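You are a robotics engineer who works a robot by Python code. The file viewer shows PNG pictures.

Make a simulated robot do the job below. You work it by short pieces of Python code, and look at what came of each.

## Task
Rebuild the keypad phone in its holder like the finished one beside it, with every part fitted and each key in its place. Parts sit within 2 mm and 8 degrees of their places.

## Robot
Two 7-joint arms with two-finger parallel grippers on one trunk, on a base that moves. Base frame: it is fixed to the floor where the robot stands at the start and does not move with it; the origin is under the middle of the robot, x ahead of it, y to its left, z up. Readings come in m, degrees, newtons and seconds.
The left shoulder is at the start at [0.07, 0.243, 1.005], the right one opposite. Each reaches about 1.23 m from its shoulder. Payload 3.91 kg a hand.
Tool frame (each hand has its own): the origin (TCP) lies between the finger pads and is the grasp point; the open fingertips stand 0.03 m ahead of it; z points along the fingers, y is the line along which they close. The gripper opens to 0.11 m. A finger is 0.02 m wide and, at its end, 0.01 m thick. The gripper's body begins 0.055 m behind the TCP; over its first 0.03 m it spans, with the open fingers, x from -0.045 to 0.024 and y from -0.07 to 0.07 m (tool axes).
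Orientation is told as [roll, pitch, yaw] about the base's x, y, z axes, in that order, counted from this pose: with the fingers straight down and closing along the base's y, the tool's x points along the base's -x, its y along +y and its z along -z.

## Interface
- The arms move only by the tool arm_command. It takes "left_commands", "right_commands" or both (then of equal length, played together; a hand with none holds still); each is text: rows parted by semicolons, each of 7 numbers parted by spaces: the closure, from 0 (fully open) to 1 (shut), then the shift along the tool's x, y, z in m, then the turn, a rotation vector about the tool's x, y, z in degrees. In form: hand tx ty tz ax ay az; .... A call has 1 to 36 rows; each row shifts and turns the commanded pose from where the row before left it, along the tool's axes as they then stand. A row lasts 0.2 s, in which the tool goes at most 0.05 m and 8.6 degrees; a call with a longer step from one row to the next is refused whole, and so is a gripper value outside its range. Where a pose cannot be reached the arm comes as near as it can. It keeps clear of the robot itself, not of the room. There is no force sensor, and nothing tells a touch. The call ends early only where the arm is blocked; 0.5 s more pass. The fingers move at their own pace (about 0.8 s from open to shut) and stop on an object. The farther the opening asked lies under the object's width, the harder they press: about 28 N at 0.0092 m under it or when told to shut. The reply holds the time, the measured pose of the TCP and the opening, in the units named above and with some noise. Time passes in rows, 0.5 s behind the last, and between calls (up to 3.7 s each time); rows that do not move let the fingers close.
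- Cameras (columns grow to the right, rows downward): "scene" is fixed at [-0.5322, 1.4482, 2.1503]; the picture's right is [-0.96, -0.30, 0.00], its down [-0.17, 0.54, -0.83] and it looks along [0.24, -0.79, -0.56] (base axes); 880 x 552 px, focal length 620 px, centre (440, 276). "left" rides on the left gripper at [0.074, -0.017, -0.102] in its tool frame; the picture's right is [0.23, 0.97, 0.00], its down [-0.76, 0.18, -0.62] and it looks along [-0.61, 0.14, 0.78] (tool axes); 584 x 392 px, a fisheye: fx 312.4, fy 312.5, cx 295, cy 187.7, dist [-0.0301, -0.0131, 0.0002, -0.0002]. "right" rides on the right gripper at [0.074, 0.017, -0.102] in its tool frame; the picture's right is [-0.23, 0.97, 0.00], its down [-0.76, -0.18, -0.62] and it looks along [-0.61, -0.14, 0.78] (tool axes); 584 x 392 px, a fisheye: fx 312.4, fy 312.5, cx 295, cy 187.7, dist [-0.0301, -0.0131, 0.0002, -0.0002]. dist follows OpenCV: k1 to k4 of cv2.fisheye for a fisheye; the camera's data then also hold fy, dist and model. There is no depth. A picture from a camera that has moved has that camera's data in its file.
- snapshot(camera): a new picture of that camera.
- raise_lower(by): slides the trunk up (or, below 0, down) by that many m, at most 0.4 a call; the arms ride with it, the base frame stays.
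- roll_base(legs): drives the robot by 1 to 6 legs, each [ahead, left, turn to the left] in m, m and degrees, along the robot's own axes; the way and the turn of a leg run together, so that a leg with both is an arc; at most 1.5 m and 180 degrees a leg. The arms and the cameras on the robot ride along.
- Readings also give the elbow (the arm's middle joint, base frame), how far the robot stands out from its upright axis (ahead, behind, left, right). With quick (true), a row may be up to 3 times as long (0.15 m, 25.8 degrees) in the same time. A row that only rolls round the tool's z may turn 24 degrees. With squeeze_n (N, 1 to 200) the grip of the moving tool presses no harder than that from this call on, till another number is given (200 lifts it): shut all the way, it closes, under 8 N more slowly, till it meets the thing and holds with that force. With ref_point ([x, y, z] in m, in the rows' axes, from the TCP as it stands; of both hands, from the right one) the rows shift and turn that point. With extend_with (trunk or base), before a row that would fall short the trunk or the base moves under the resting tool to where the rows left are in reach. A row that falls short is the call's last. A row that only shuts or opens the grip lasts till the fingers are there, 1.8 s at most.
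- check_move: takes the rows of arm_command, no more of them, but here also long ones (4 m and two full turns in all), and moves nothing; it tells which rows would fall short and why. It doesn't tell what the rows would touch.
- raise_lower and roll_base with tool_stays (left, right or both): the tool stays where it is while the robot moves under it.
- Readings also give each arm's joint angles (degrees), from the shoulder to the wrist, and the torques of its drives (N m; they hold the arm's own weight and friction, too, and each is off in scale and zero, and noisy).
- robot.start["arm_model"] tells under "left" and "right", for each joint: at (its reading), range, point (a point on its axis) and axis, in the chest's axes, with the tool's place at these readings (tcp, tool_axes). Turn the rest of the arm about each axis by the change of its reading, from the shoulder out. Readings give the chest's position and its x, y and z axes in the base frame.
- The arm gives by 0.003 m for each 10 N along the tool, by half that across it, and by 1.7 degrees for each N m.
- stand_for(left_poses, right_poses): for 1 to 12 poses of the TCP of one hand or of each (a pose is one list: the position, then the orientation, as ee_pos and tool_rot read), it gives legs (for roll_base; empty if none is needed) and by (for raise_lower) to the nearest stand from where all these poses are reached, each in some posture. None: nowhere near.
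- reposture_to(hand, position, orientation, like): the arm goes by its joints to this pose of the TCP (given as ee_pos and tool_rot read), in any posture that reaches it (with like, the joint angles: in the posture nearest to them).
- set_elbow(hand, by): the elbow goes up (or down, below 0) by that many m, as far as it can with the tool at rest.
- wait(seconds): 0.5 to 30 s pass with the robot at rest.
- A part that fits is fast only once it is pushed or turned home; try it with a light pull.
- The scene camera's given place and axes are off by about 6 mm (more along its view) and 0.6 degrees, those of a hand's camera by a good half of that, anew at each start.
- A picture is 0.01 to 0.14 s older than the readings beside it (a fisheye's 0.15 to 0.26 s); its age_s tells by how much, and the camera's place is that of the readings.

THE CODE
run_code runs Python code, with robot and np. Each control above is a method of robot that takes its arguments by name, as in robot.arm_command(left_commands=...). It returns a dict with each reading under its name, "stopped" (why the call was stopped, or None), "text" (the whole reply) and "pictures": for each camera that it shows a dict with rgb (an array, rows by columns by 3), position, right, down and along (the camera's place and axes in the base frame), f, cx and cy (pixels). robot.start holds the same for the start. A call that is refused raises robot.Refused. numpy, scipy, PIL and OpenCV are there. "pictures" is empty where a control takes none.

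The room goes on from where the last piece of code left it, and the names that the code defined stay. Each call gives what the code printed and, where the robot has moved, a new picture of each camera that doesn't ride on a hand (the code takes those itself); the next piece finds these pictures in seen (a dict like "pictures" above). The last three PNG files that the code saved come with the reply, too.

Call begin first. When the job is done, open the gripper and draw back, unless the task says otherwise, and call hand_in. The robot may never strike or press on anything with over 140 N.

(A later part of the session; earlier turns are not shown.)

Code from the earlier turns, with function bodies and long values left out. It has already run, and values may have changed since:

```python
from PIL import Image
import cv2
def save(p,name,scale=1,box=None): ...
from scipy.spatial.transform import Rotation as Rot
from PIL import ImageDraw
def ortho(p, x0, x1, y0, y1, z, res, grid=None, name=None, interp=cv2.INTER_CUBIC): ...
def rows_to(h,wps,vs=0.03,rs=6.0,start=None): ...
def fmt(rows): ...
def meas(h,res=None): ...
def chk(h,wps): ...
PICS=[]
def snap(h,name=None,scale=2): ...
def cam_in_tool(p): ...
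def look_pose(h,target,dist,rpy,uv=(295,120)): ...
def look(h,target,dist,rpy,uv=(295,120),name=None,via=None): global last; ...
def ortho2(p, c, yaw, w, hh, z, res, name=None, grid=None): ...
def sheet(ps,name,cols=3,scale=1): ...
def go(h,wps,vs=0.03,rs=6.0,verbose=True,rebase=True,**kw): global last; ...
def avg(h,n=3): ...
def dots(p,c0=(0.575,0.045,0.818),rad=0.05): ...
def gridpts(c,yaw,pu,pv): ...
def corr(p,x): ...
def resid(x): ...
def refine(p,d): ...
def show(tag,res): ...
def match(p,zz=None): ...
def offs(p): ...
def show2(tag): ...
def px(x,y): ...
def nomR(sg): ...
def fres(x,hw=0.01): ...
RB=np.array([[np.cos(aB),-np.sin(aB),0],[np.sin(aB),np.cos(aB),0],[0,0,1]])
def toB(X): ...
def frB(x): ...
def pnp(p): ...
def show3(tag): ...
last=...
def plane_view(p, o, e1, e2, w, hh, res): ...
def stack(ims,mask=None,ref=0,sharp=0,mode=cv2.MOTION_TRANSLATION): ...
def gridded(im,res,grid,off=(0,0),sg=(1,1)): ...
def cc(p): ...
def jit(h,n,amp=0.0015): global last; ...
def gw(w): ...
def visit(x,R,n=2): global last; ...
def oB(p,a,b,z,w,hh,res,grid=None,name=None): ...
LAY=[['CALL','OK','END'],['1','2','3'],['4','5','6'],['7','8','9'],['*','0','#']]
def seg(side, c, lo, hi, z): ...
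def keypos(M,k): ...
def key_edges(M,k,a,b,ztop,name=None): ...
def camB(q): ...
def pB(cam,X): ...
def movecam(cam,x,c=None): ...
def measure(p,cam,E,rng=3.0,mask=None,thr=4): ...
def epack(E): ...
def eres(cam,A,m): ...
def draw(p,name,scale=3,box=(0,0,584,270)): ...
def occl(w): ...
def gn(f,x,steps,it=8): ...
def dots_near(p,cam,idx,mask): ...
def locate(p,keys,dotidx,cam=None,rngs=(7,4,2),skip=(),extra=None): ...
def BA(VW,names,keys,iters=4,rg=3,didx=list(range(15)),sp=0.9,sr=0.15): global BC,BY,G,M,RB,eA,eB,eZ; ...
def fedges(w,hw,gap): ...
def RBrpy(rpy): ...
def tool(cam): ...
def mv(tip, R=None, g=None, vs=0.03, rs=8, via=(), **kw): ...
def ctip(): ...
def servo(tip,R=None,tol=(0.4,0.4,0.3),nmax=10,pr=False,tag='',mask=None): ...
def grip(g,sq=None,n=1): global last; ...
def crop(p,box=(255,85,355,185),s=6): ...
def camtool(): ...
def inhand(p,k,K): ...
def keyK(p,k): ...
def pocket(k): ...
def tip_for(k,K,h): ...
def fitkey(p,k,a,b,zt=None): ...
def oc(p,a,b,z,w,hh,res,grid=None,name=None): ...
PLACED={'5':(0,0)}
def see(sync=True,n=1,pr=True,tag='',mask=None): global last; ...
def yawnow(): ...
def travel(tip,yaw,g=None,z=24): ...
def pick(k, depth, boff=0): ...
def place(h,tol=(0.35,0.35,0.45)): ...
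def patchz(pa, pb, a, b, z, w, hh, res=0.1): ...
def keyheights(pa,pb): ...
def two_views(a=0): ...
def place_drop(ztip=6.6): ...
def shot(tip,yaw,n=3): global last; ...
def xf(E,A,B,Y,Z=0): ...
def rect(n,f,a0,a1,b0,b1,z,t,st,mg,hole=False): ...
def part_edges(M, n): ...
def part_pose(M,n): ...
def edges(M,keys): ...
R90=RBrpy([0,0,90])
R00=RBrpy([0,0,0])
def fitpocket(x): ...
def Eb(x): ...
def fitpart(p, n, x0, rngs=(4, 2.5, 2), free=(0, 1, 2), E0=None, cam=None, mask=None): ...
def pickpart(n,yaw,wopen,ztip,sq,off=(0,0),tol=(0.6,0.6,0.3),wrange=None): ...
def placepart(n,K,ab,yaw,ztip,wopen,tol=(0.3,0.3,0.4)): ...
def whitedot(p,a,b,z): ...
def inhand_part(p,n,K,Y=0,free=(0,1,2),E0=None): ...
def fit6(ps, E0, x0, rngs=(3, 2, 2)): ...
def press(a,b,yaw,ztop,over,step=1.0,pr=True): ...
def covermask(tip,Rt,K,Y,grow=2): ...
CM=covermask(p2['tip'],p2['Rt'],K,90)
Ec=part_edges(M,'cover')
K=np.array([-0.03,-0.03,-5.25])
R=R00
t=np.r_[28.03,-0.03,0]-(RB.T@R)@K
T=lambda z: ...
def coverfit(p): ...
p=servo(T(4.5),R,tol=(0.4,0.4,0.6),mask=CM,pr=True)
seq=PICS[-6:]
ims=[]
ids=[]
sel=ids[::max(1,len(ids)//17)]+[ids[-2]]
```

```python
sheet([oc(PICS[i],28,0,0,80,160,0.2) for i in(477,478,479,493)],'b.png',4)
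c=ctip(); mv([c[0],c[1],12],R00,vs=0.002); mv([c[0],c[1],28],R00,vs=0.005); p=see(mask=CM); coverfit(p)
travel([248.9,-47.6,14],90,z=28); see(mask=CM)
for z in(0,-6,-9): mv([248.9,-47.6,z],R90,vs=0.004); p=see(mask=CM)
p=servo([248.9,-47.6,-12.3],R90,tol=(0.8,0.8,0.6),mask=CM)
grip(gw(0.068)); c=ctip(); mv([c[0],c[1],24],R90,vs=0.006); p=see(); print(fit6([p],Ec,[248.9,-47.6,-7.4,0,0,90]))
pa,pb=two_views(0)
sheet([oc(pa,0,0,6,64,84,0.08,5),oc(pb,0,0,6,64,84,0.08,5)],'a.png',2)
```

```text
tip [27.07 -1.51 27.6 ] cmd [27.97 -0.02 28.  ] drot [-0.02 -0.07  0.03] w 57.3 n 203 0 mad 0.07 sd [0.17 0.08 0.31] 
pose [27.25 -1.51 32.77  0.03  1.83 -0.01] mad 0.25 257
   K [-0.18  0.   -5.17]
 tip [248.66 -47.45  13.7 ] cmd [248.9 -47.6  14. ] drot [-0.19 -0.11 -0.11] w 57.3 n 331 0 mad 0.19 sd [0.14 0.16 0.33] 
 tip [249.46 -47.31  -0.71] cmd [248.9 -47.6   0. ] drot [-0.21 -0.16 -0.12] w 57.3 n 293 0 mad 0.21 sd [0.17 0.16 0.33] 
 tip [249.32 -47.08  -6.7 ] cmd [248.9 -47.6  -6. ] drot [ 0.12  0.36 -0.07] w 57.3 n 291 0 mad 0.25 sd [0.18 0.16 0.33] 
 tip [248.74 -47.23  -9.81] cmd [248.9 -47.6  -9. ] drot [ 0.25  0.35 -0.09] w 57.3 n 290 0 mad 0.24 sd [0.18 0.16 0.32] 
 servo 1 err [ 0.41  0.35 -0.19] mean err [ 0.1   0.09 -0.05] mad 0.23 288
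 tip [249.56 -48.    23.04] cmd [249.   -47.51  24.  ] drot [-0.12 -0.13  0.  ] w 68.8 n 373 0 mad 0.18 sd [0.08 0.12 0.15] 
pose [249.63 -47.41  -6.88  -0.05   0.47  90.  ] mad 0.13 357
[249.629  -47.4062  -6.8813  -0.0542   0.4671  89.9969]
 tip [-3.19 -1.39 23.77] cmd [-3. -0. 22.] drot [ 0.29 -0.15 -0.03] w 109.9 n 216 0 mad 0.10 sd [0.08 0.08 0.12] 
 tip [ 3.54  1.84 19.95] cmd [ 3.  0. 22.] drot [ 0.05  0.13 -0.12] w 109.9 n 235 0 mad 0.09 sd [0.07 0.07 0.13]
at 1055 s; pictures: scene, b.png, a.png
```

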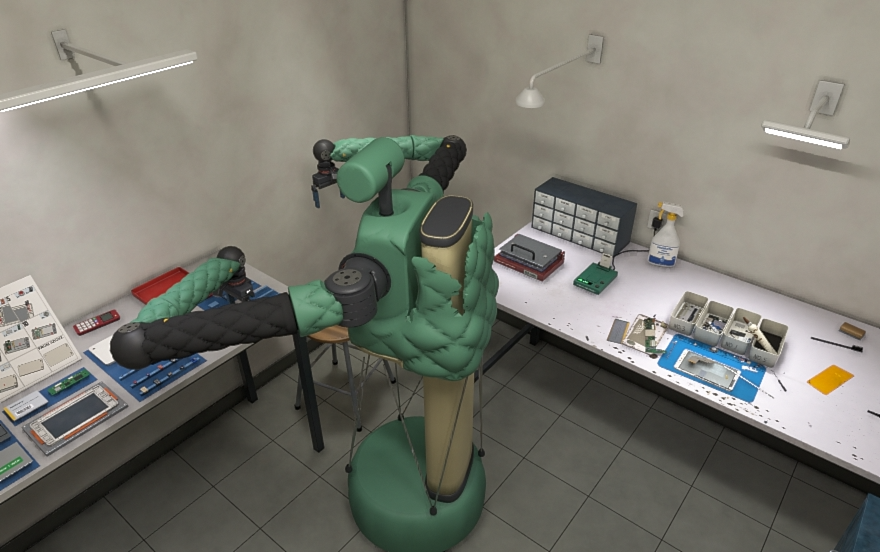

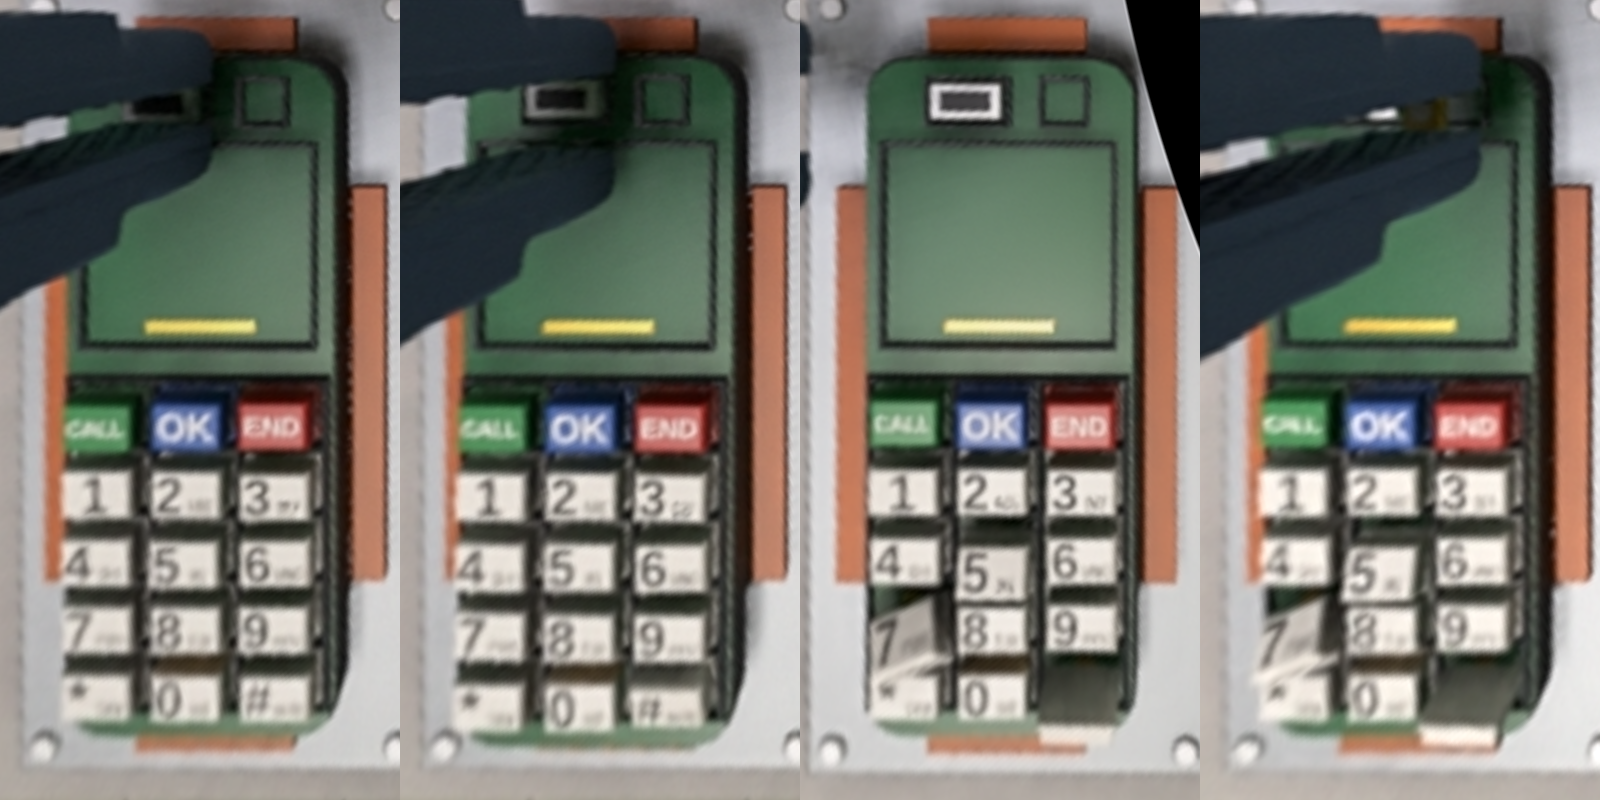

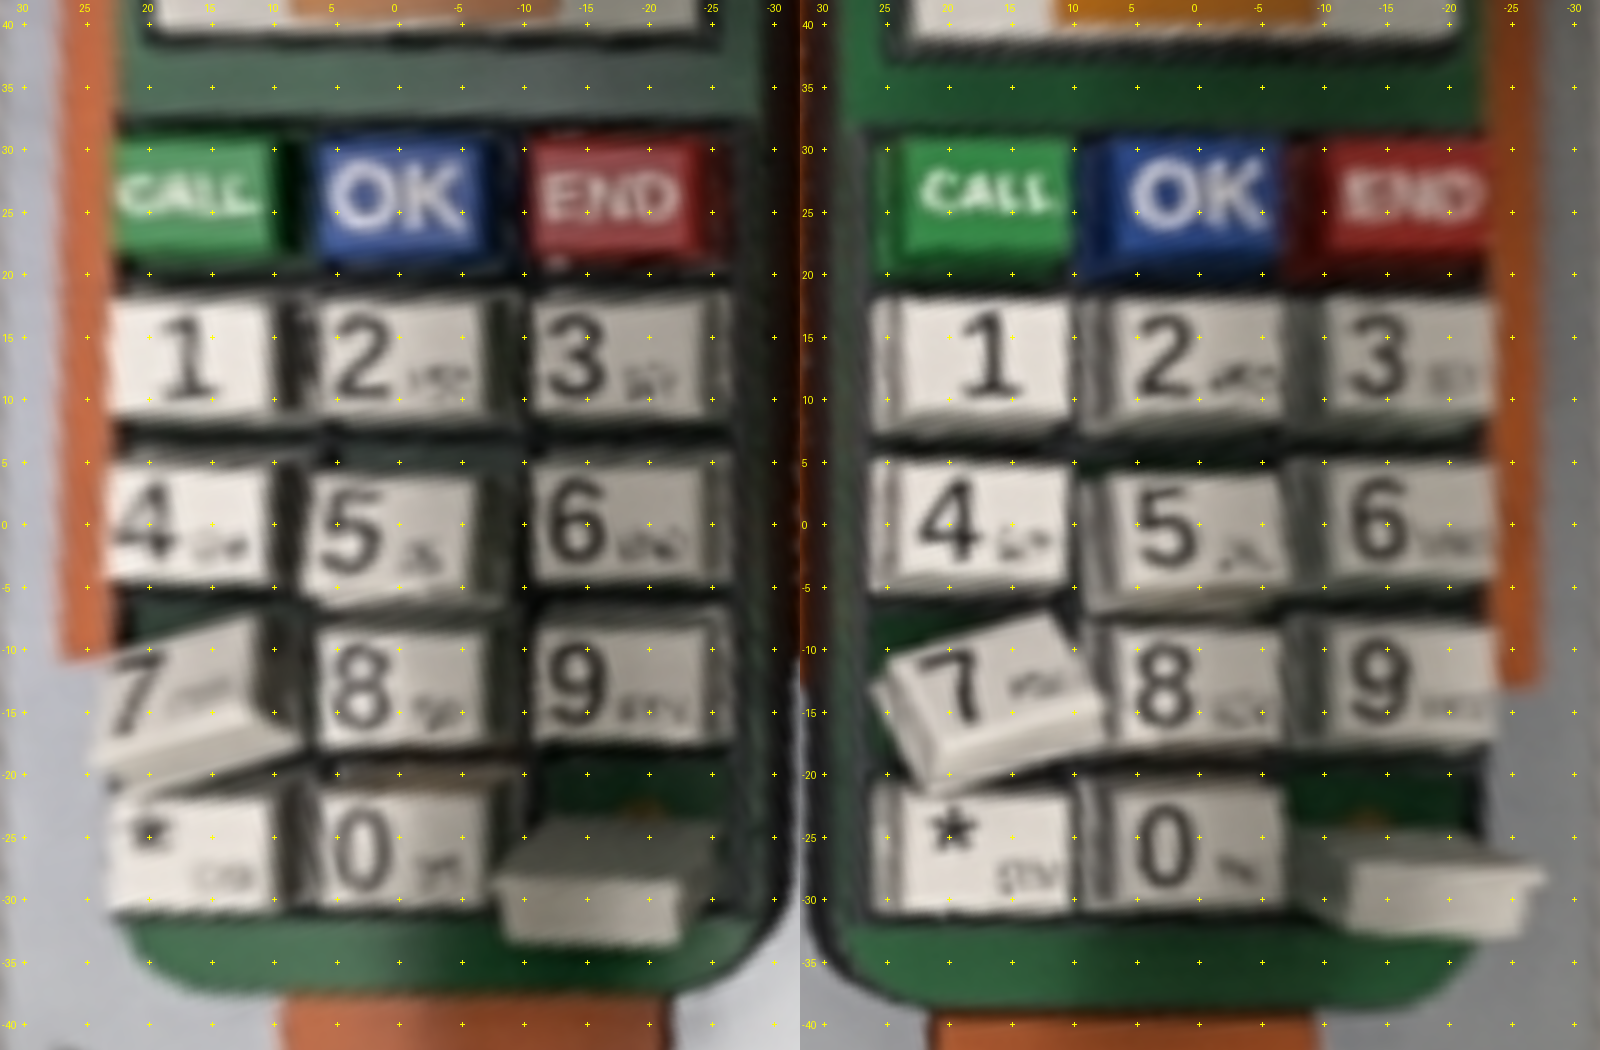

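```python
KV=[pa,pb]
for tip,yaw in[([-30,0,20],180),([10,0,20],180),([-13,35,20],90),([10,0,20],0),([-30,0,20],0)]:
    travel(tip,yaw); KV.append(see(n=3))
def around(p,X,r=70,s=4):
    u=pB(p['cam'],np.array(X,float)); Mx=np.array([[s,0,r*s-u[0]*s],[0,s,r*s-u[1]*s]],np.float32)
    return cv2.warpAffine(p['rgb'],Mx,(2*r*s,2*r*s),flags=cv2.INTER_CUBIC)
sheet([oc(p,-14,0,6,64,50,0.11,5) for p in KV[2:]],'a.png',3)
for p in KV: print(p['cam'][0].round(0))
```

```text
tip [-29.95  -0.9   20.65] cmd [-30.  -0.  20.] drot [ 0.1   0.4  -0.13] w 109.9 n 224 0 mad 0.06 sd [0.11 0.05 0.16] 
 tip [10.83 -1.43 19.58] cmd [10.  0. 20.] drot [-0.11 -0.14 -0.11] w 109.9 n 268 0 mad 0.08 sd [0.09 0.05 0.12] 
 tip [-14.24  34.3   19.62] cmd [-13.  35.  20.] drot [ 0.09 -0.05 -0.01] w 109.9 n 96 0 mad 0.05 sd [0.08 0.11 0.18] 
 tip [10.04  1.4  19.55] cmd [10.  0. 20.] drot [-0.41 -0.04  0.09] w 109.9 n 211 0 mad 0.10 sd [0.07 0.06 0.14] 
 tip [-31.4    0.44  20.23] cmd [-30.  -0.  20.] drot [0.08 0.18 0.05] w 109.9 n 200 0 mad 0.10 sd [0.09 0.08 0.19] 
[ 15. -78. 159.]
[-14.  78. 156.]
[ 47.  18. 156.]
[ 87.  17. 156.]
[  4. -42. 155.]
[-67. -16. 155.]
[-107.  -18.  156.]
at 1070 s; pictures: scene, a.png
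```

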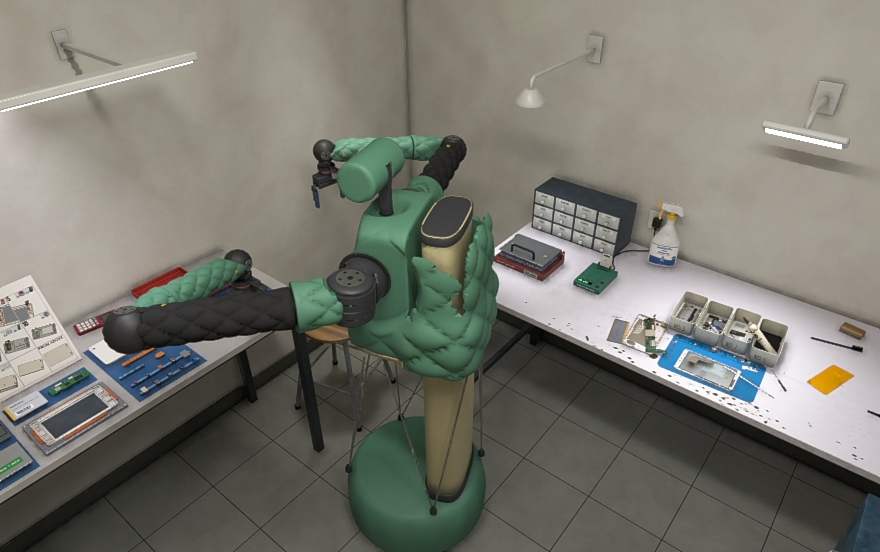

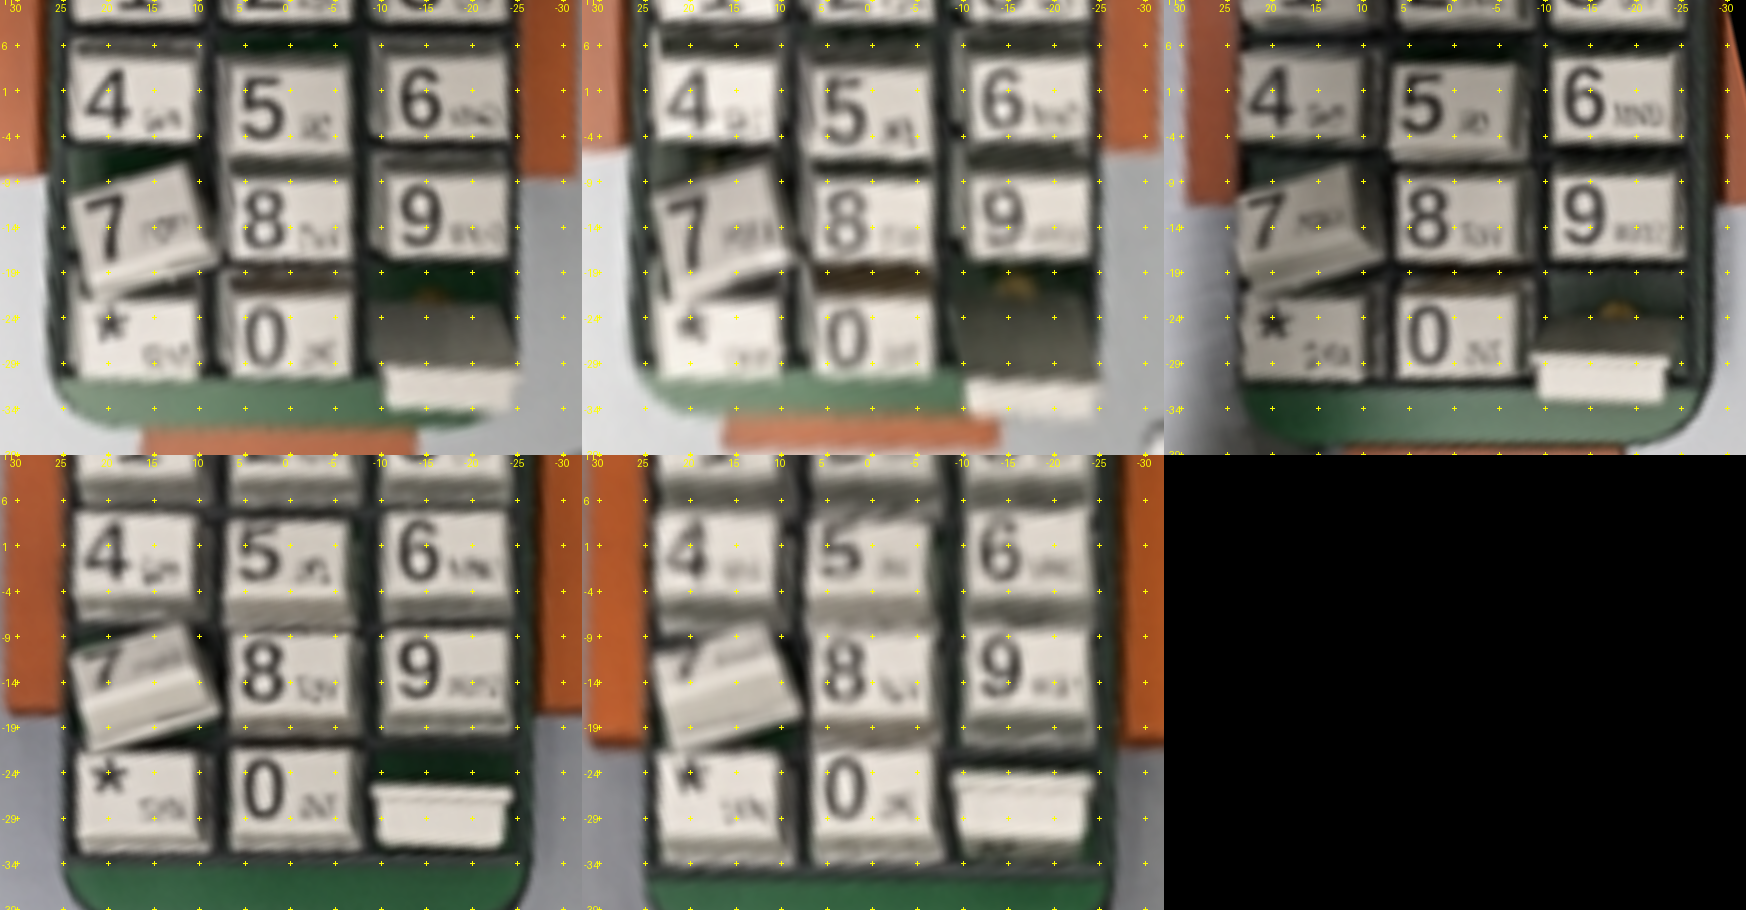

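```python
def tp(i,u,v): return i,np.array([-14-(v-227)*0.11,0-(u-290.5)*0.11,6.])
def triB(obs):
    A=np.zeros((3,3));b_=np.zeros(3)
    for i,X in obs:
        c_=KV[i]['cam'][0]; d=X-c_; d/=np.linalg.norm(d); Mx=np.eye(3)-np.outer(d,d); A+=Mx; b_+=Mx@c_
    return np.linalg.solve(A,b_)
print('# FL',triB([tp(4,373,399),tp(5,378,388),tp(6,378,383),tp(2,388,407)]).round(1))
print('# FR',triB([tp(4,501,403),tp(5,503,393),tp(6,503,385),tp(2,512,411)]).round(1))
print('# flange L',triB([tp(4,367,352),tp(5,372,333),tp(6,369,318),tp(2,383,367)]).round(1))
print('# flange R',triB([tp(4,506,360),tp(5,513,336),tp(6,510,320),tp(2,522,370)]).round(1))
print('7 RL',triB([tp(5,72,195),tp(6,73,197),tp(4,74,196),tp(2,72,196)]).round(1))
print('7 RR',triB([tp(5,176,168),tp(6,178,166),tp(4,177,166),tp(2,181,164)]).round(1))
print('7 FR',triB([tp(5,196,209),tp(6,194,200),tp(4,188,228)]).round(1))
print('7 FL',triB([tp(5,85,245),tp(6,81,237),tp(4,79,262)]).round(1))
print('7 flange FL',triB([tp(5,91,297),tp(6,92,297),tp(4,89,295)]).round(1))
print('7 flange FR',triB([tp(5,220,256),tp(6,220,260),tp(4,221,256)]).round(1))
for k in PLACED:
    if k in('7','#'): continue
    a,b=pocket(k); print(k,patchz(KV[0],KV[1],a,b,5.5,11.5,7.5))
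print('5',patchz(KV[0],KV[1],1,3,6,6,3.5),patchz(KV[0],KV[1],-3,3,6,6,3.5),patchz(KV[0],KV[1],-3,-2.5,6,6,3.5))
def drawkey(p,x,im_args):
    Rm=Rot.from_euler('xyz',x[3:6],degrees=True).as_matrix(); return Rm
```

```text
# FL [-32.3  -9.9   8.7]
# FR [-32.8 -23.4   8.7]
# flange L [-26.8  -9.2  10.8]
# flange R [-27.3 -24.1  11.1]
7 RL [-10.6  24.    5.9]
7 RR [-7.3 12.4  5.9]
7 FR [-13.6   9.8  10.1]
7 FL [-17.3  21.8   9.6]
7 flange FL [-21.6  22.    5.8]
7 flange FR [-17.2   7.8   5.5]
5 (7.2, 0.86)
OK (6.2, 0.98)
0 (6.2, 0.85)
END (6.2, 0.93)
4 (6.3, 0.93)
6 (6.2, 0.96)
* (6.3, 0.95)
CALL (6.2, 0.93)
2 (6.2, 0.94)
1 (6.2, 0.96)
9 (6.2, 0.96)
8 (6.3, 0.9)
3 (6.2, 0.95)
5 (7.0, 0.91) (7.6, 0.94) (7.6, 0.8)
at 1070 s; pictures: none, as the robot has not moved
```

```python
travel([-1,-2,20],90); grip(1.0,20); see(pr=False)
for z in(12,9.5,8.5): mv([-1,-2,z],R90,vs=0.004); see()
mv([-1,-2,7.1],R90,vs=0.001); see(sync=False)
mv([0.5,-2,6.8],R90,vs=0.0005); see(sync=False)
mv([1.2,-2,6.6],R90,vs=0.0005); see(sync=False)
mv([1.2,-2,9],R90,vs=0.001); mv([1.2,-2,20],R90,vs=0.005)
pa,pb=two_views(0)
def keycheck(pa,pb,skip=()):
    print({k:patchz(pa,pb,*pocket(k),5.5,11.5,7.5) for r_ in LAY for k in r_ if k not in skip})
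keycheck(pa,pb,('7','#'))
sheet([oc(pa,0,0,6.2,64,84,0.08,5),oc(pb,0,0,6.2,64,84,0.08,5)],'a.png',2)
```

```text
tip [-0.21 -2.21 11.59] cmd [-1. -2. 12.] drot [ 0.17 -0.2   0.18] w 0.1 n 209 0 mad 0.10 sd [0.07 0.06 0.11] 
 tip [-1.04 -1.72  9.36] cmd [-1.  -2.   9.5] drot [ 0.17 -0.19  0.19] w 0.1 n 206 0 mad 0.11 sd [0.07 0.06 0.11] 
 tip [-1.27 -2.02  8.1 ] cmd [-1.  -2.   8.5] drot [ 0.16 -0.21  0.18] w 0.1 n 206 0 mad 0.11 sd [0.07 0.06 0.11] 
 tip [-1.15 -2.15  7.17] cmd [-1.  -2.   7.1] drot [ 0.22 -0.11 -0.29] w 0.1 n 208 0 mad 0.11 sd [0.07 0.06 0.11] 
 tip [ 0.6  -1.58  6.55] cmd [ 0.5 -2.   6.8] drot [ 0.22 -0.14 -0.3 ] w 0.1 n 208 0 mad 0.10 sd [0.07 0.06 0.1 ] 
 tip [ 2.28 -1.76  6.43] cmd [ 1.2 -2.   6.6] drot [ 0.21 -0.12 -0.31] w 0.1 n 209 0 mad 0.10 sd [0.07 0.06 0.1 ] 
 tip [-2.25  0.14 21.95] cmd [-3. -0. 22.] drot [ 0.03 -0.   -0.38] w 110.3 n 215 0 mad 0.10 sd [0.08 0.08 0.12] 
 tip [ 3.47  1.7  21.5 ] cmd [ 3.  0. 22.] drot [-0.09  0.09 -0.11] w 110.3 n 239 0 mad 0.10 sd [0.07 0.07 0.13] 
{'CALL': (6.3, 0.93), 'OK': (6.3, 0.98), 'END': (6.3, 0.94), '1': (6.3, 0.97), '2': (6.2, 0.91), '3': (6.3, 0.95), '4': (6.3, 0.91), '5': (6.3, 0.92), '6': (6.3, 0.95), '8': (6.3, 0.94), '9': (6.3, 0.97), '*': (6.4, 0.93), '0': (6.3, 0.88)}
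at 1094 s; pictures: scene, a.png
```

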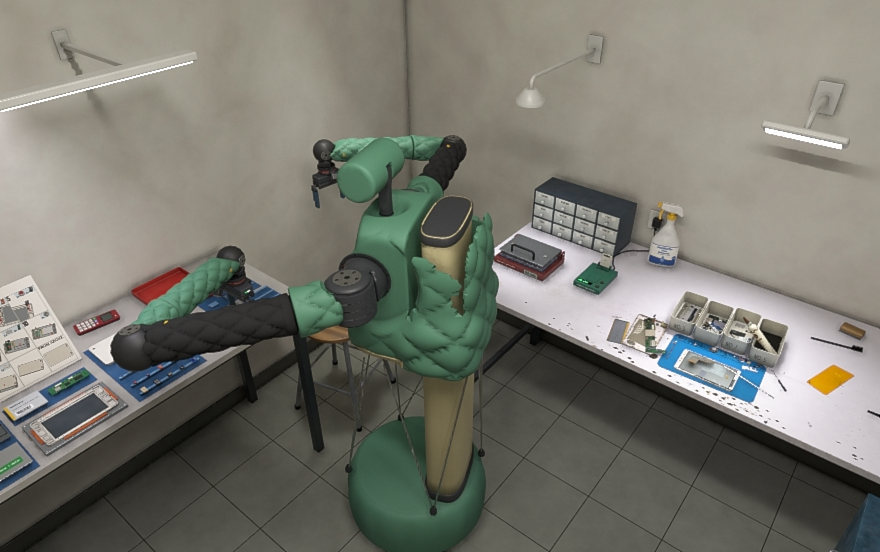

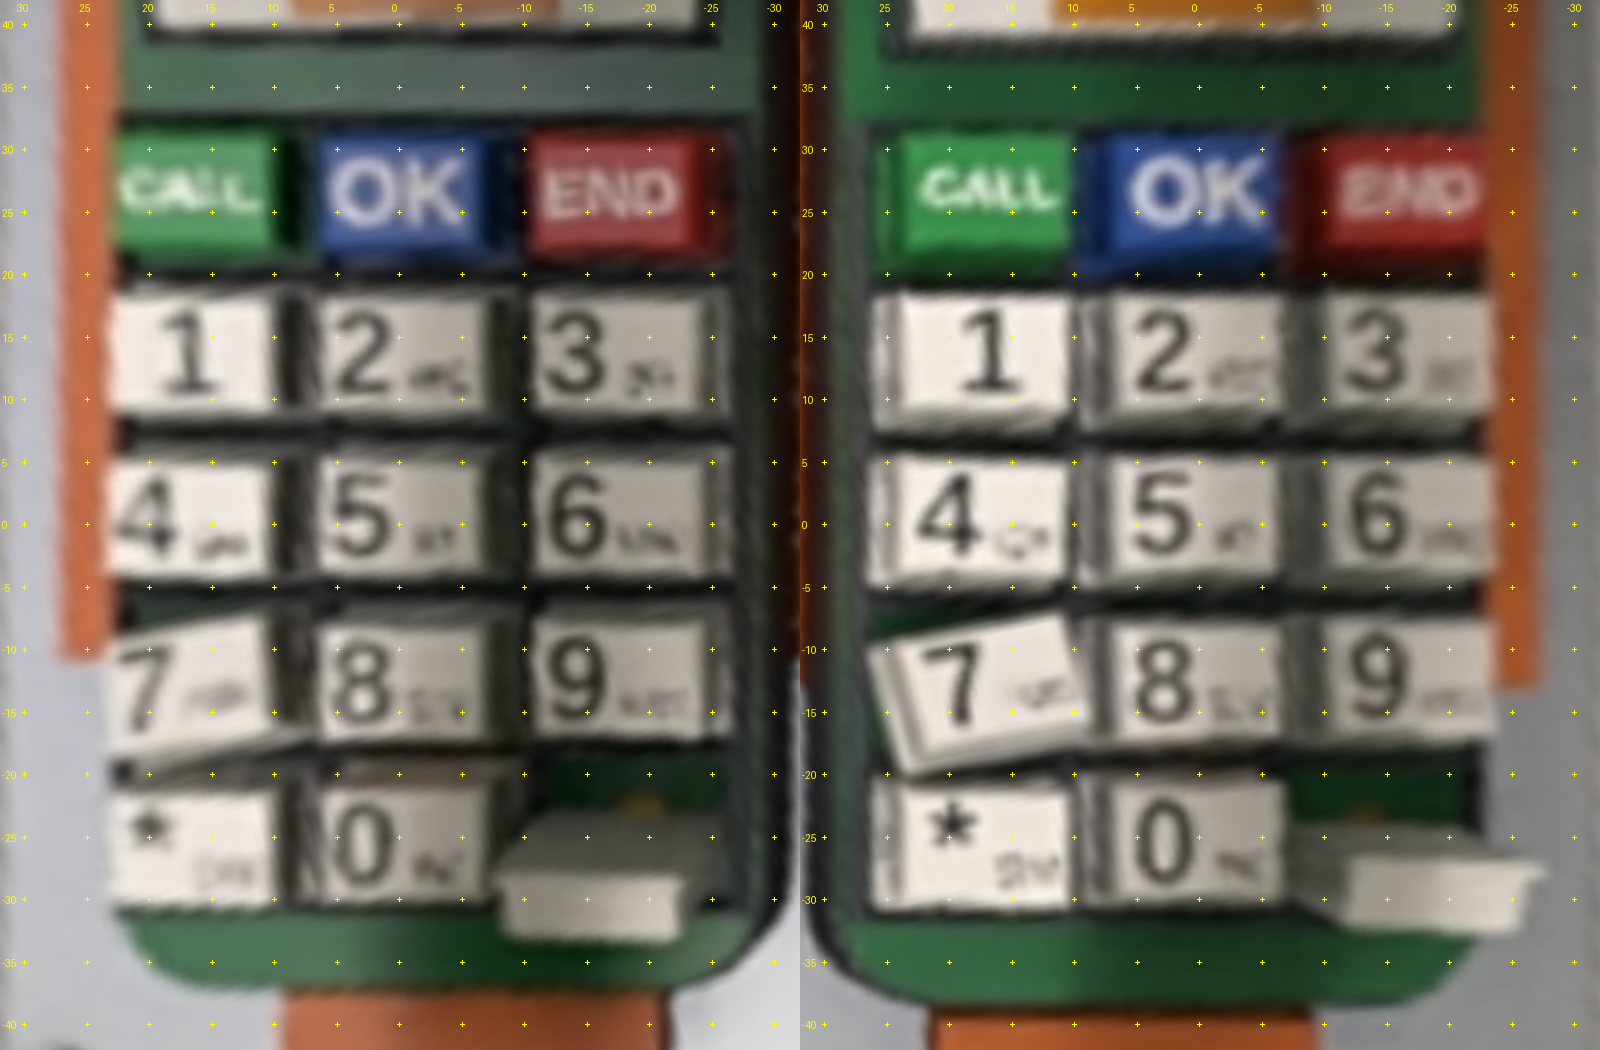

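```python
print('7',patchz(pa,pb,-13.5,19.5,6.5,5,7),patchz(pa,pb,-11.5,19.5,6.5,6,3.5),patchz(pa,pb,-15.5,19.5,6.5,6,3.5),patchz(pa,pb,-15,13,6.5,6,4))
Rz=lambda y:RBrpy([0,0,y])
travel([-13,17.5,20],100); grip(1.0,20); see(pr=False)
for z in(13,10.5,9.3,8.5): mv([-13,17.5,z],Rz(100),vs=0.004); see()
mv([-13,17.5,7.3],Rz(100),vs=0.001); see(sync=False)
mv([-12.8,17.3,7.0],Rz(94),rs=1.5); see(sync=False)
mv([-12.6,17.2,6.8],Rz(88),rs=1.5); p=see(sync=False)
mv([-12.6,17.2,9],None,vs=0.001); mv([-12.6,17.2,20],None,vs=0.005)
pa,pb=two_views(0)
keycheck(pa,pb,('#',))
sheet([oc(pa,0,0,6.2,64,84,0.08,5),oc(pb,0,0,6.2,64,84,0.08,5)],'a.png',2)
```

```text
7 (7.4, 0.85) (7.0, 0.94) (7.7, 0.91) (8.0, 0.83)
 tip [-12.49  18.35  13.6 ] cmd [-13.   17.5  13. ] drot [0.13 0.24 0.15] w 0.1 n 100 0 mad 0.06 sd [0.09 0.08 0.14] 
 tip [-12.86  17.87  10.57] cmd [-13.   17.5  10.5] drot [0.16 0.15 0.12] w 0.1 n 100 0 mad 0.07 sd [0.08 0.08 0.13] 
 tip [-12.28  18.28   9.38] cmd [-13.   17.5   9.3] drot [0.15 0.17 0.11] w 0.1 n 99 0 mad 0.06 sd [0.08 0.07 0.13] 
 tip [-12.48  17.99   9.17] cmd [-13.   17.5   8.5] drot [-0.31  0.09 -0.38] w 0.1 n 100 0 mad 0.06 sd [0.08 0.08 0.13] 
 tip [-12.75  17.7    8.1 ] cmd [-13.   17.5   7.3] drot [-0.33  0.1  -0.36] w 0.1 n 99 0 mad 0.06 sd [0.08 0.07 0.13] 
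 tip [-12.89  17.17   8.04] cmd [-12.8  17.3   7. ] drot [ 0.07 -0.06 -0.01] w 0.1 n 121 0 mad 0.07 sd [0.07 0.07 0.13] 
 tip [-12.84  16.77   7.73] cmd [-12.6  17.2   6.8] drot [-0.09 -0.05  0.04] w 0.1 n 159 0 mad 0.08 sd [0.07 0.07 0.13] 
 tip [-4.5  -0.68 21.64] cmd [-3. -0. 22.] drot [-0.23  0.12 -0.19] w 109.7 n 212 0 mad 0.10 sd [0.08 0.08 0.12] 
 tip [ 3.79  0.6  21.67] cmd [ 3.  0. 22.] drot [-0.35 -0.09 -0.11] w 109.7 n 241 0 mad 0.09 sd [0.07 0.07 0.13] 
{'CALL': (6.3, 0.94), 'OK': (6.3, 0.98), 'END': (6.3, 0.92), '1': (6.3, 0.96), '2': (6.3, 0.95), '3': (6.3, 0.94), '4': (6.3, 0.94), '5': (6.3, 0.96), '6': (6.3, 0.95), '7': (7.3, 0.86), '8': (6.3, 0.93), '9': (6.3, 0.96), '*': (6.4, 0.94), '0': (6.3, 0.89)}
at 1121 s; pictures: scene, a.png
```

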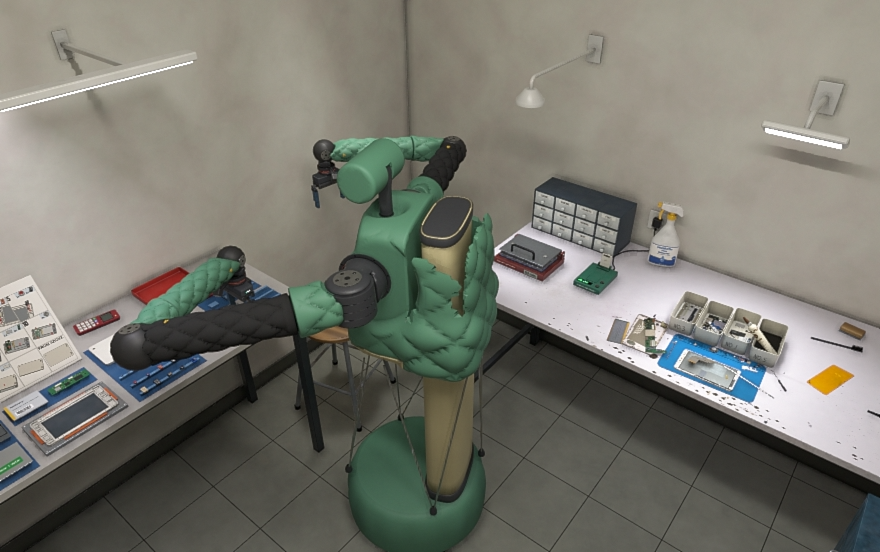

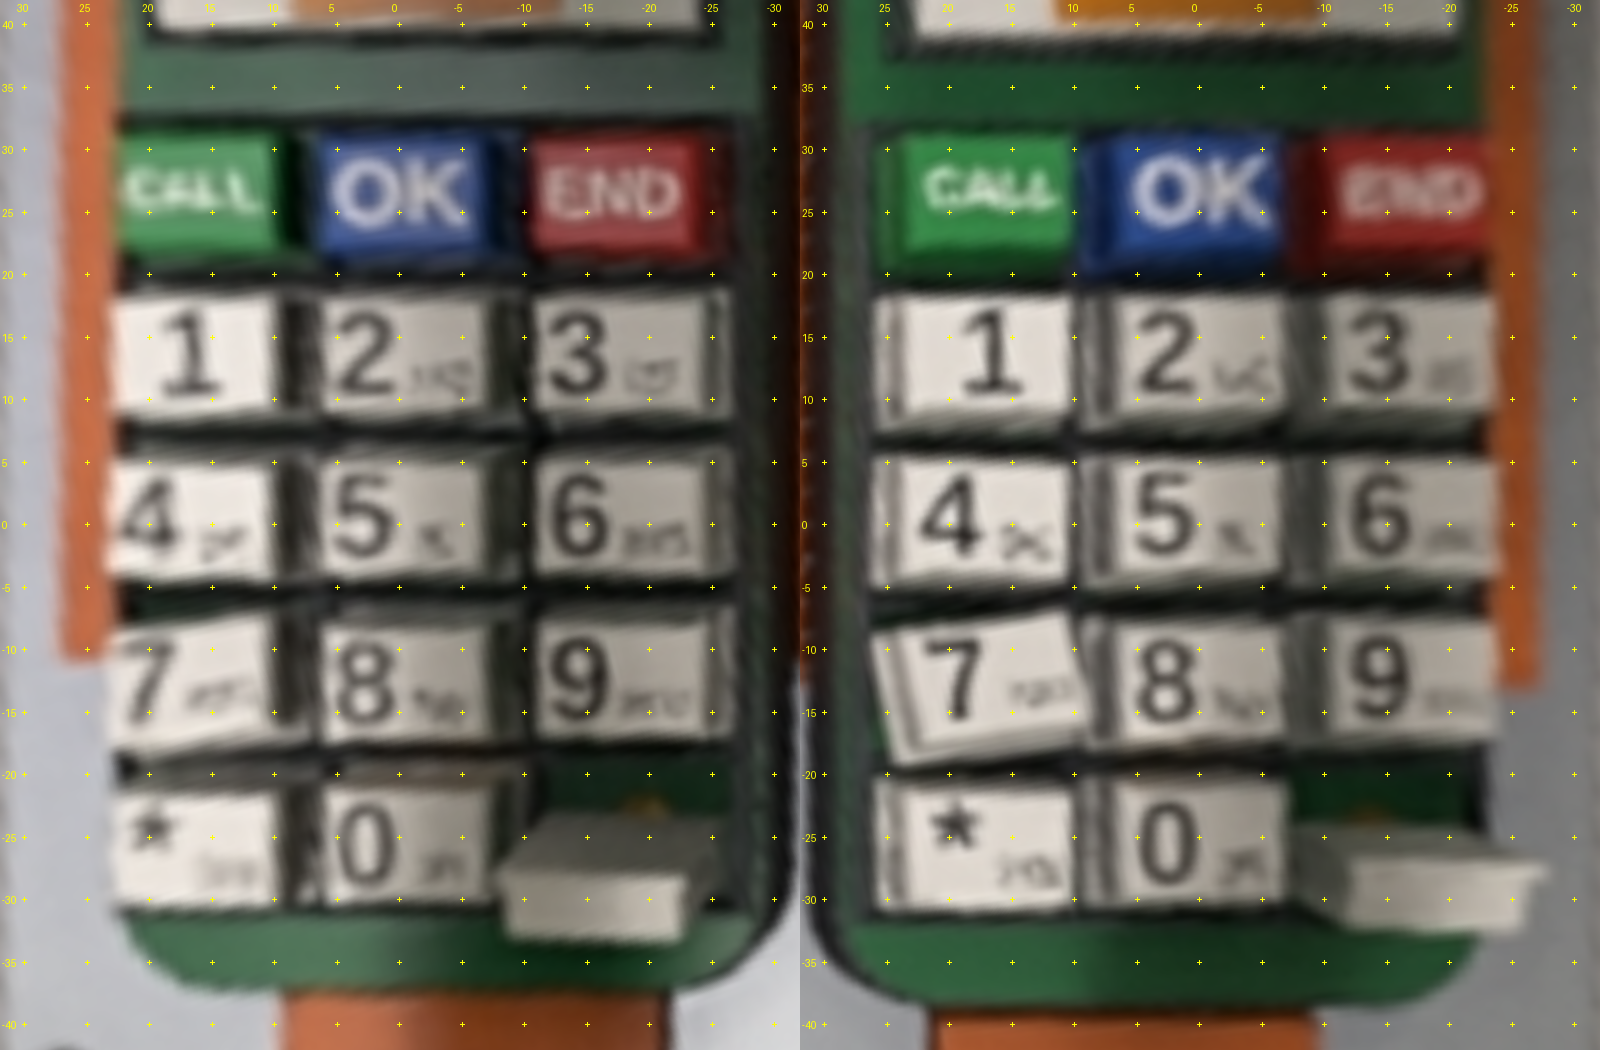

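```python
travel([-12.8,16.6,20],100); grip(1.0,20); see(pr=False)
for z in(13,10.5,9.3,8.5): mv([-12.8,16.6,z],Rz(100),vs=0.004); see(pr=False)
mv([-12.8,16.6,7.2],Rz(100),vs=0.001); see(sync=False)
for i,y in enumerate((96,92,88,84)):
    mv([-12.7,16.7+0.1*i,6.8-0.1*i],Rz(y),rs=1.5); p=see(sync=False)
    if p['tip'][2]<6.9: break
c=ctip(); mv([c[0],c[1],9],None,vs=0.001); mv([c[0],c[1],20],None,vs=0.005)
pa,pb=two_views(0)
keycheck(pa,pb,('#',))
sheet([oc(pa,0,0,6.2,64,84,0.08,5),oc(pb,0,0,6.2,64,84,0.08,5)],'a.png',2)
```

```text
tip [-11.71  16.27   7.87] cmd [-12.8  16.6   7.2] drot [-0.15  0.07  0.1 ] w 0.2 n 103 0 mad 0.07 sd [0.08 0.07 0.13] 
 tip [-11.72  17.06   7.37] cmd [-12.7  16.7   6.8] drot [ 0.12 -0.1  -0.1 ] w 0.2 n 104 0 mad 0.06 sd [0.08 0.07 0.13] 
 tip [-11.61  17.18   7.47] cmd [-12.7  16.8   6.7] drot [ 0.28  0.04 -0.05] w 0.2 n 135 0 mad 0.06 sd [0.07 0.07 0.13] 
 tip [-12.11  16.15   7.93] cmd [-12.7  16.9   6.6] drot [0.01 0.07 0.05] w 0.2 n 161 0 mad 0.08 sd [0.07 0.07 0.13] 
 tip [-12.21  15.99   8.24] cmd [-12.7  17.    6.5] drot [ 0.28 -0.25  0.14] w 0.2 n 185 0 mad 0.09 sd [0.06 0.07 0.13] 
 tip [-4.27 -1.86 23.64] cmd [-3. -0. 22.] drot [ 0.22 -0.17 -0.05] w 110.0 n 215 0 mad 0.12 sd [0.08 0.08 0.12] 
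 tip [ 3.88  1.47 21.7 ] cmd [ 3.  0. 22.] drot [0.01 0.07 0.04] w 110.0 n 240 0 mad 0.09 sd [0.07 0.07 0.13] 
{'CALL': (6.1, 0.93), 'OK': (6.3, 0.98), 'END': (6.3, 0.91), '1': (6.3, 0.96), '2': (6.2, 0.94), '3': (6.2, 0.95), '4': (6.3, 0.92), '5': (6.3, 0.95), '6': (6.3, 0.94), '7': (6.3, 0.94), '8': (6.3, 0.94), '9': (6.3, 0.97), '*': (6.4, 0.95), '0': (6.3, 0.92)}
at 1151 s; pictures: scene, a.png
```

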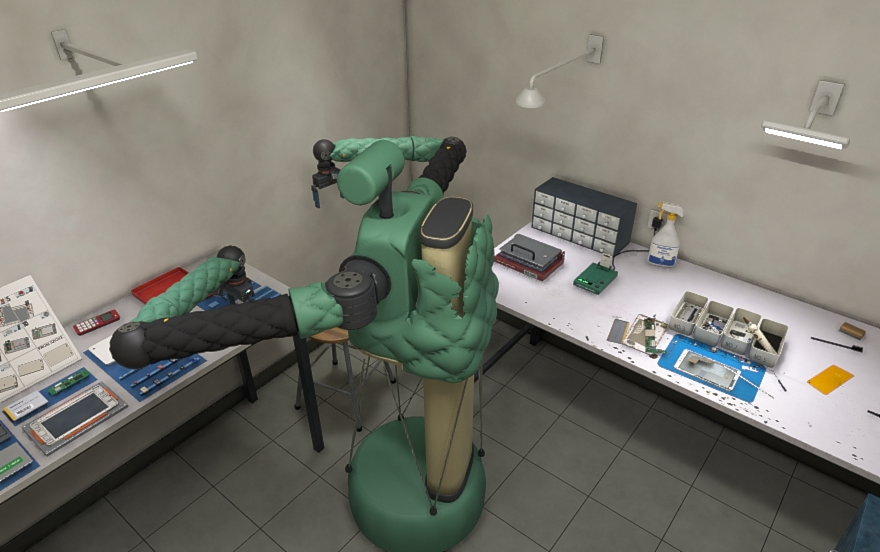

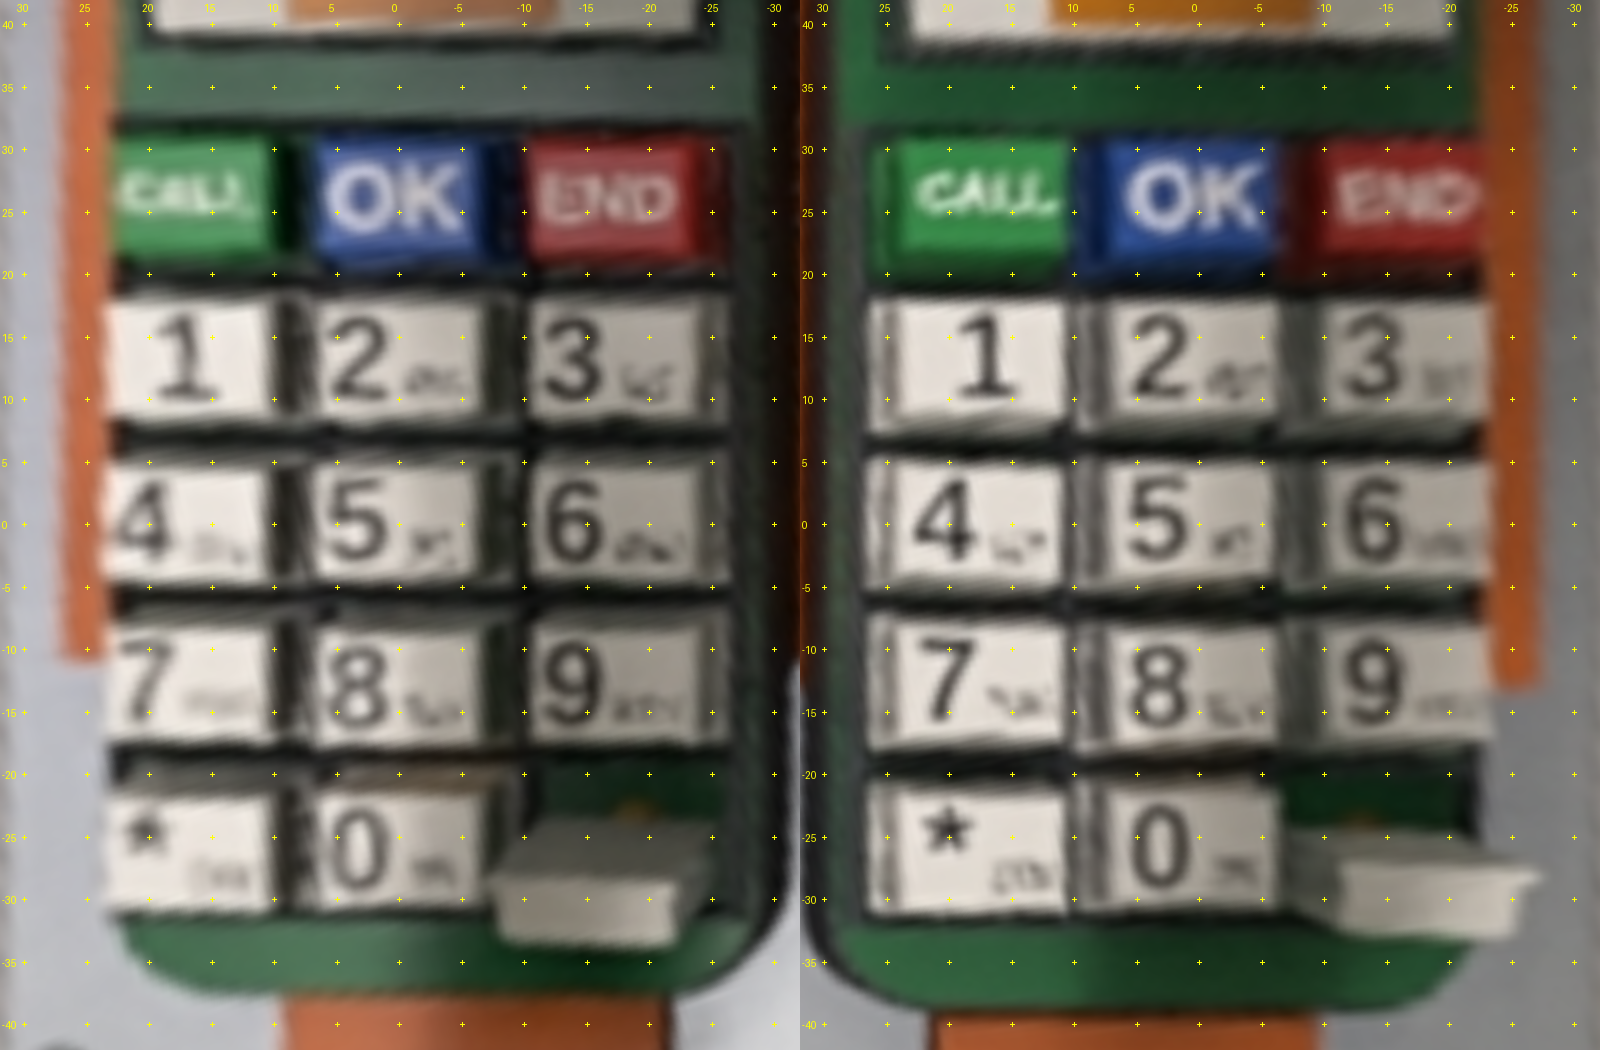

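```python
travel([165,50,22],90); pblk=see(n=2); oc(pblk,168,15,-8.9,60,44,0.08,5,'a.png')
Rp=RBrpy([0,-15,-2]); Rr_=RBrpy([0,55,90])
def W(tip,R): return (frB(np.array(tip)*1e-3)-R[:,2]*0.03,R)
chk('left',[W([-32,-16,30],R00),W([-32,-16,30],Rp),W([-32,-16,6.4],Rp),W([-32,-16,40],Rp),W([168,30,45],R90),W([168,30,45],Rr_),W([168,18,0],Rr_)])
```

```text
tip [164.4   48.35  22.59] cmd [165.  50.  22.] drot [-0.03  0.06  0.04] w 110.0 n 135 0 mad 0.08 sd [0.1  0.12 0.14] 
every row is in reach
at 1157 s; pictures: scene, a.png
```

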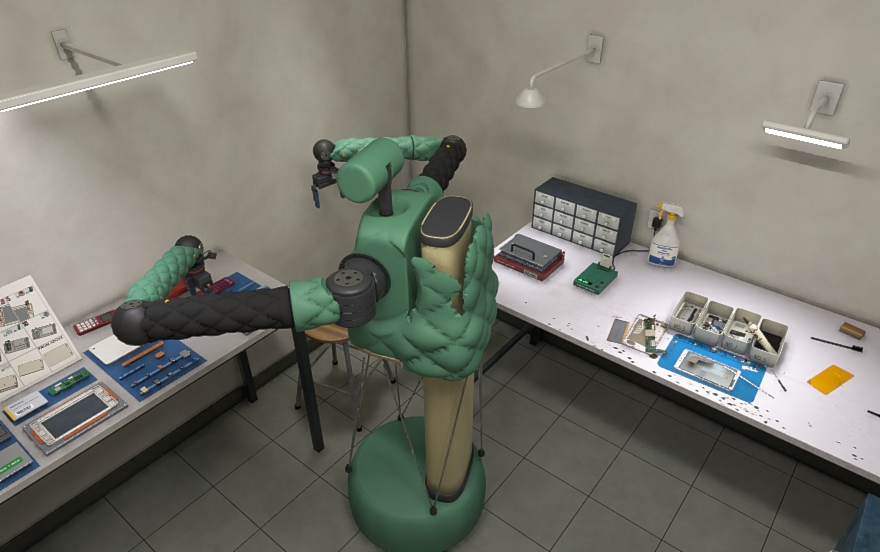

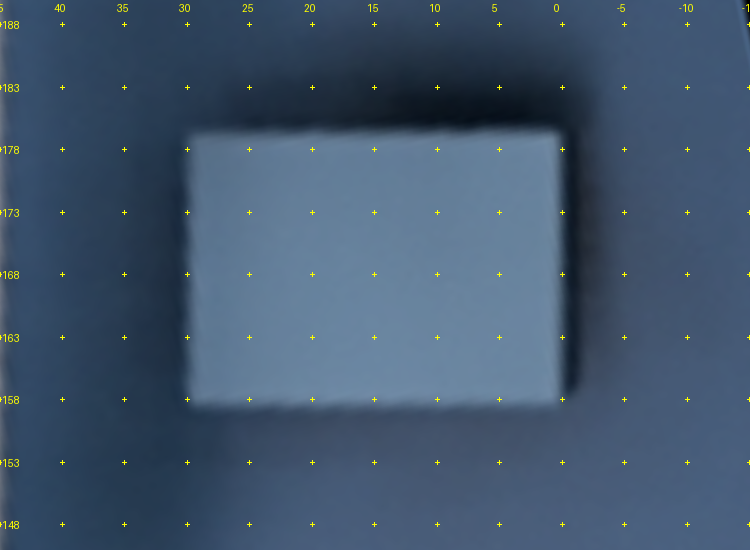

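```python
travel([-32,-16.3,28],0,gw(0.022)); mv([-32,-16.3,24],Rp); see()
for z in(16,12,9.5,8): mv([-32,-16.3,z],Rp,vs=0.003); p=see()
p1=servo([-32,-16.3,6.7],Rp,tol=(0.7,0.5,0.35),nmax=15)
sheet([crop(p1,(240,70,380,210),s=6)],'a.png',1)
```

```text
tip [-32.17 -16.17  24.58] cmd [-32.  -16.3  24. ] drot [ 0.18 -0.15  0.22] w 22.2 n 284 0 mad 0.19 sd [0.13 0.11 0.19] 
 tip [-31.41 -15.62  14.21] cmd [-32.  -16.3  16. ] drot [ 0.16 -0.19  0.15] w 22.2 n 204 0 mad 0.15 sd [0.14 0.1  0.2 ] 
 tip [-33.23 -14.38  12.17] cmd [-32.  -16.3  12. ] drot [ 0.   -0.16 -0.16] w 22.2 n 200 0 mad 0.16 sd [0.16 0.1  0.22] 
 tip [-31.57 -15.41   9.96] cmd [-32.  -16.3   9.5] drot [-0.   -0.16 -0.14] w 22.2 n 199 0 mad 0.18 sd [0.16 0.09 0.2 ] 
 tip [-31.99 -16.03   8.49] cmd [-32.  -16.3   8. ] drot [ 0.01 -0.17 -0.17] w 22.2 n 200 0 mad 0.16 sd [0.15 0.09 0.2 ] 
 servo 1 err [0.21 0.16 0.17] mean err [0.05 0.04 0.04] mad 0.17 200
at 1167 s; pictures: scene, a.png
```

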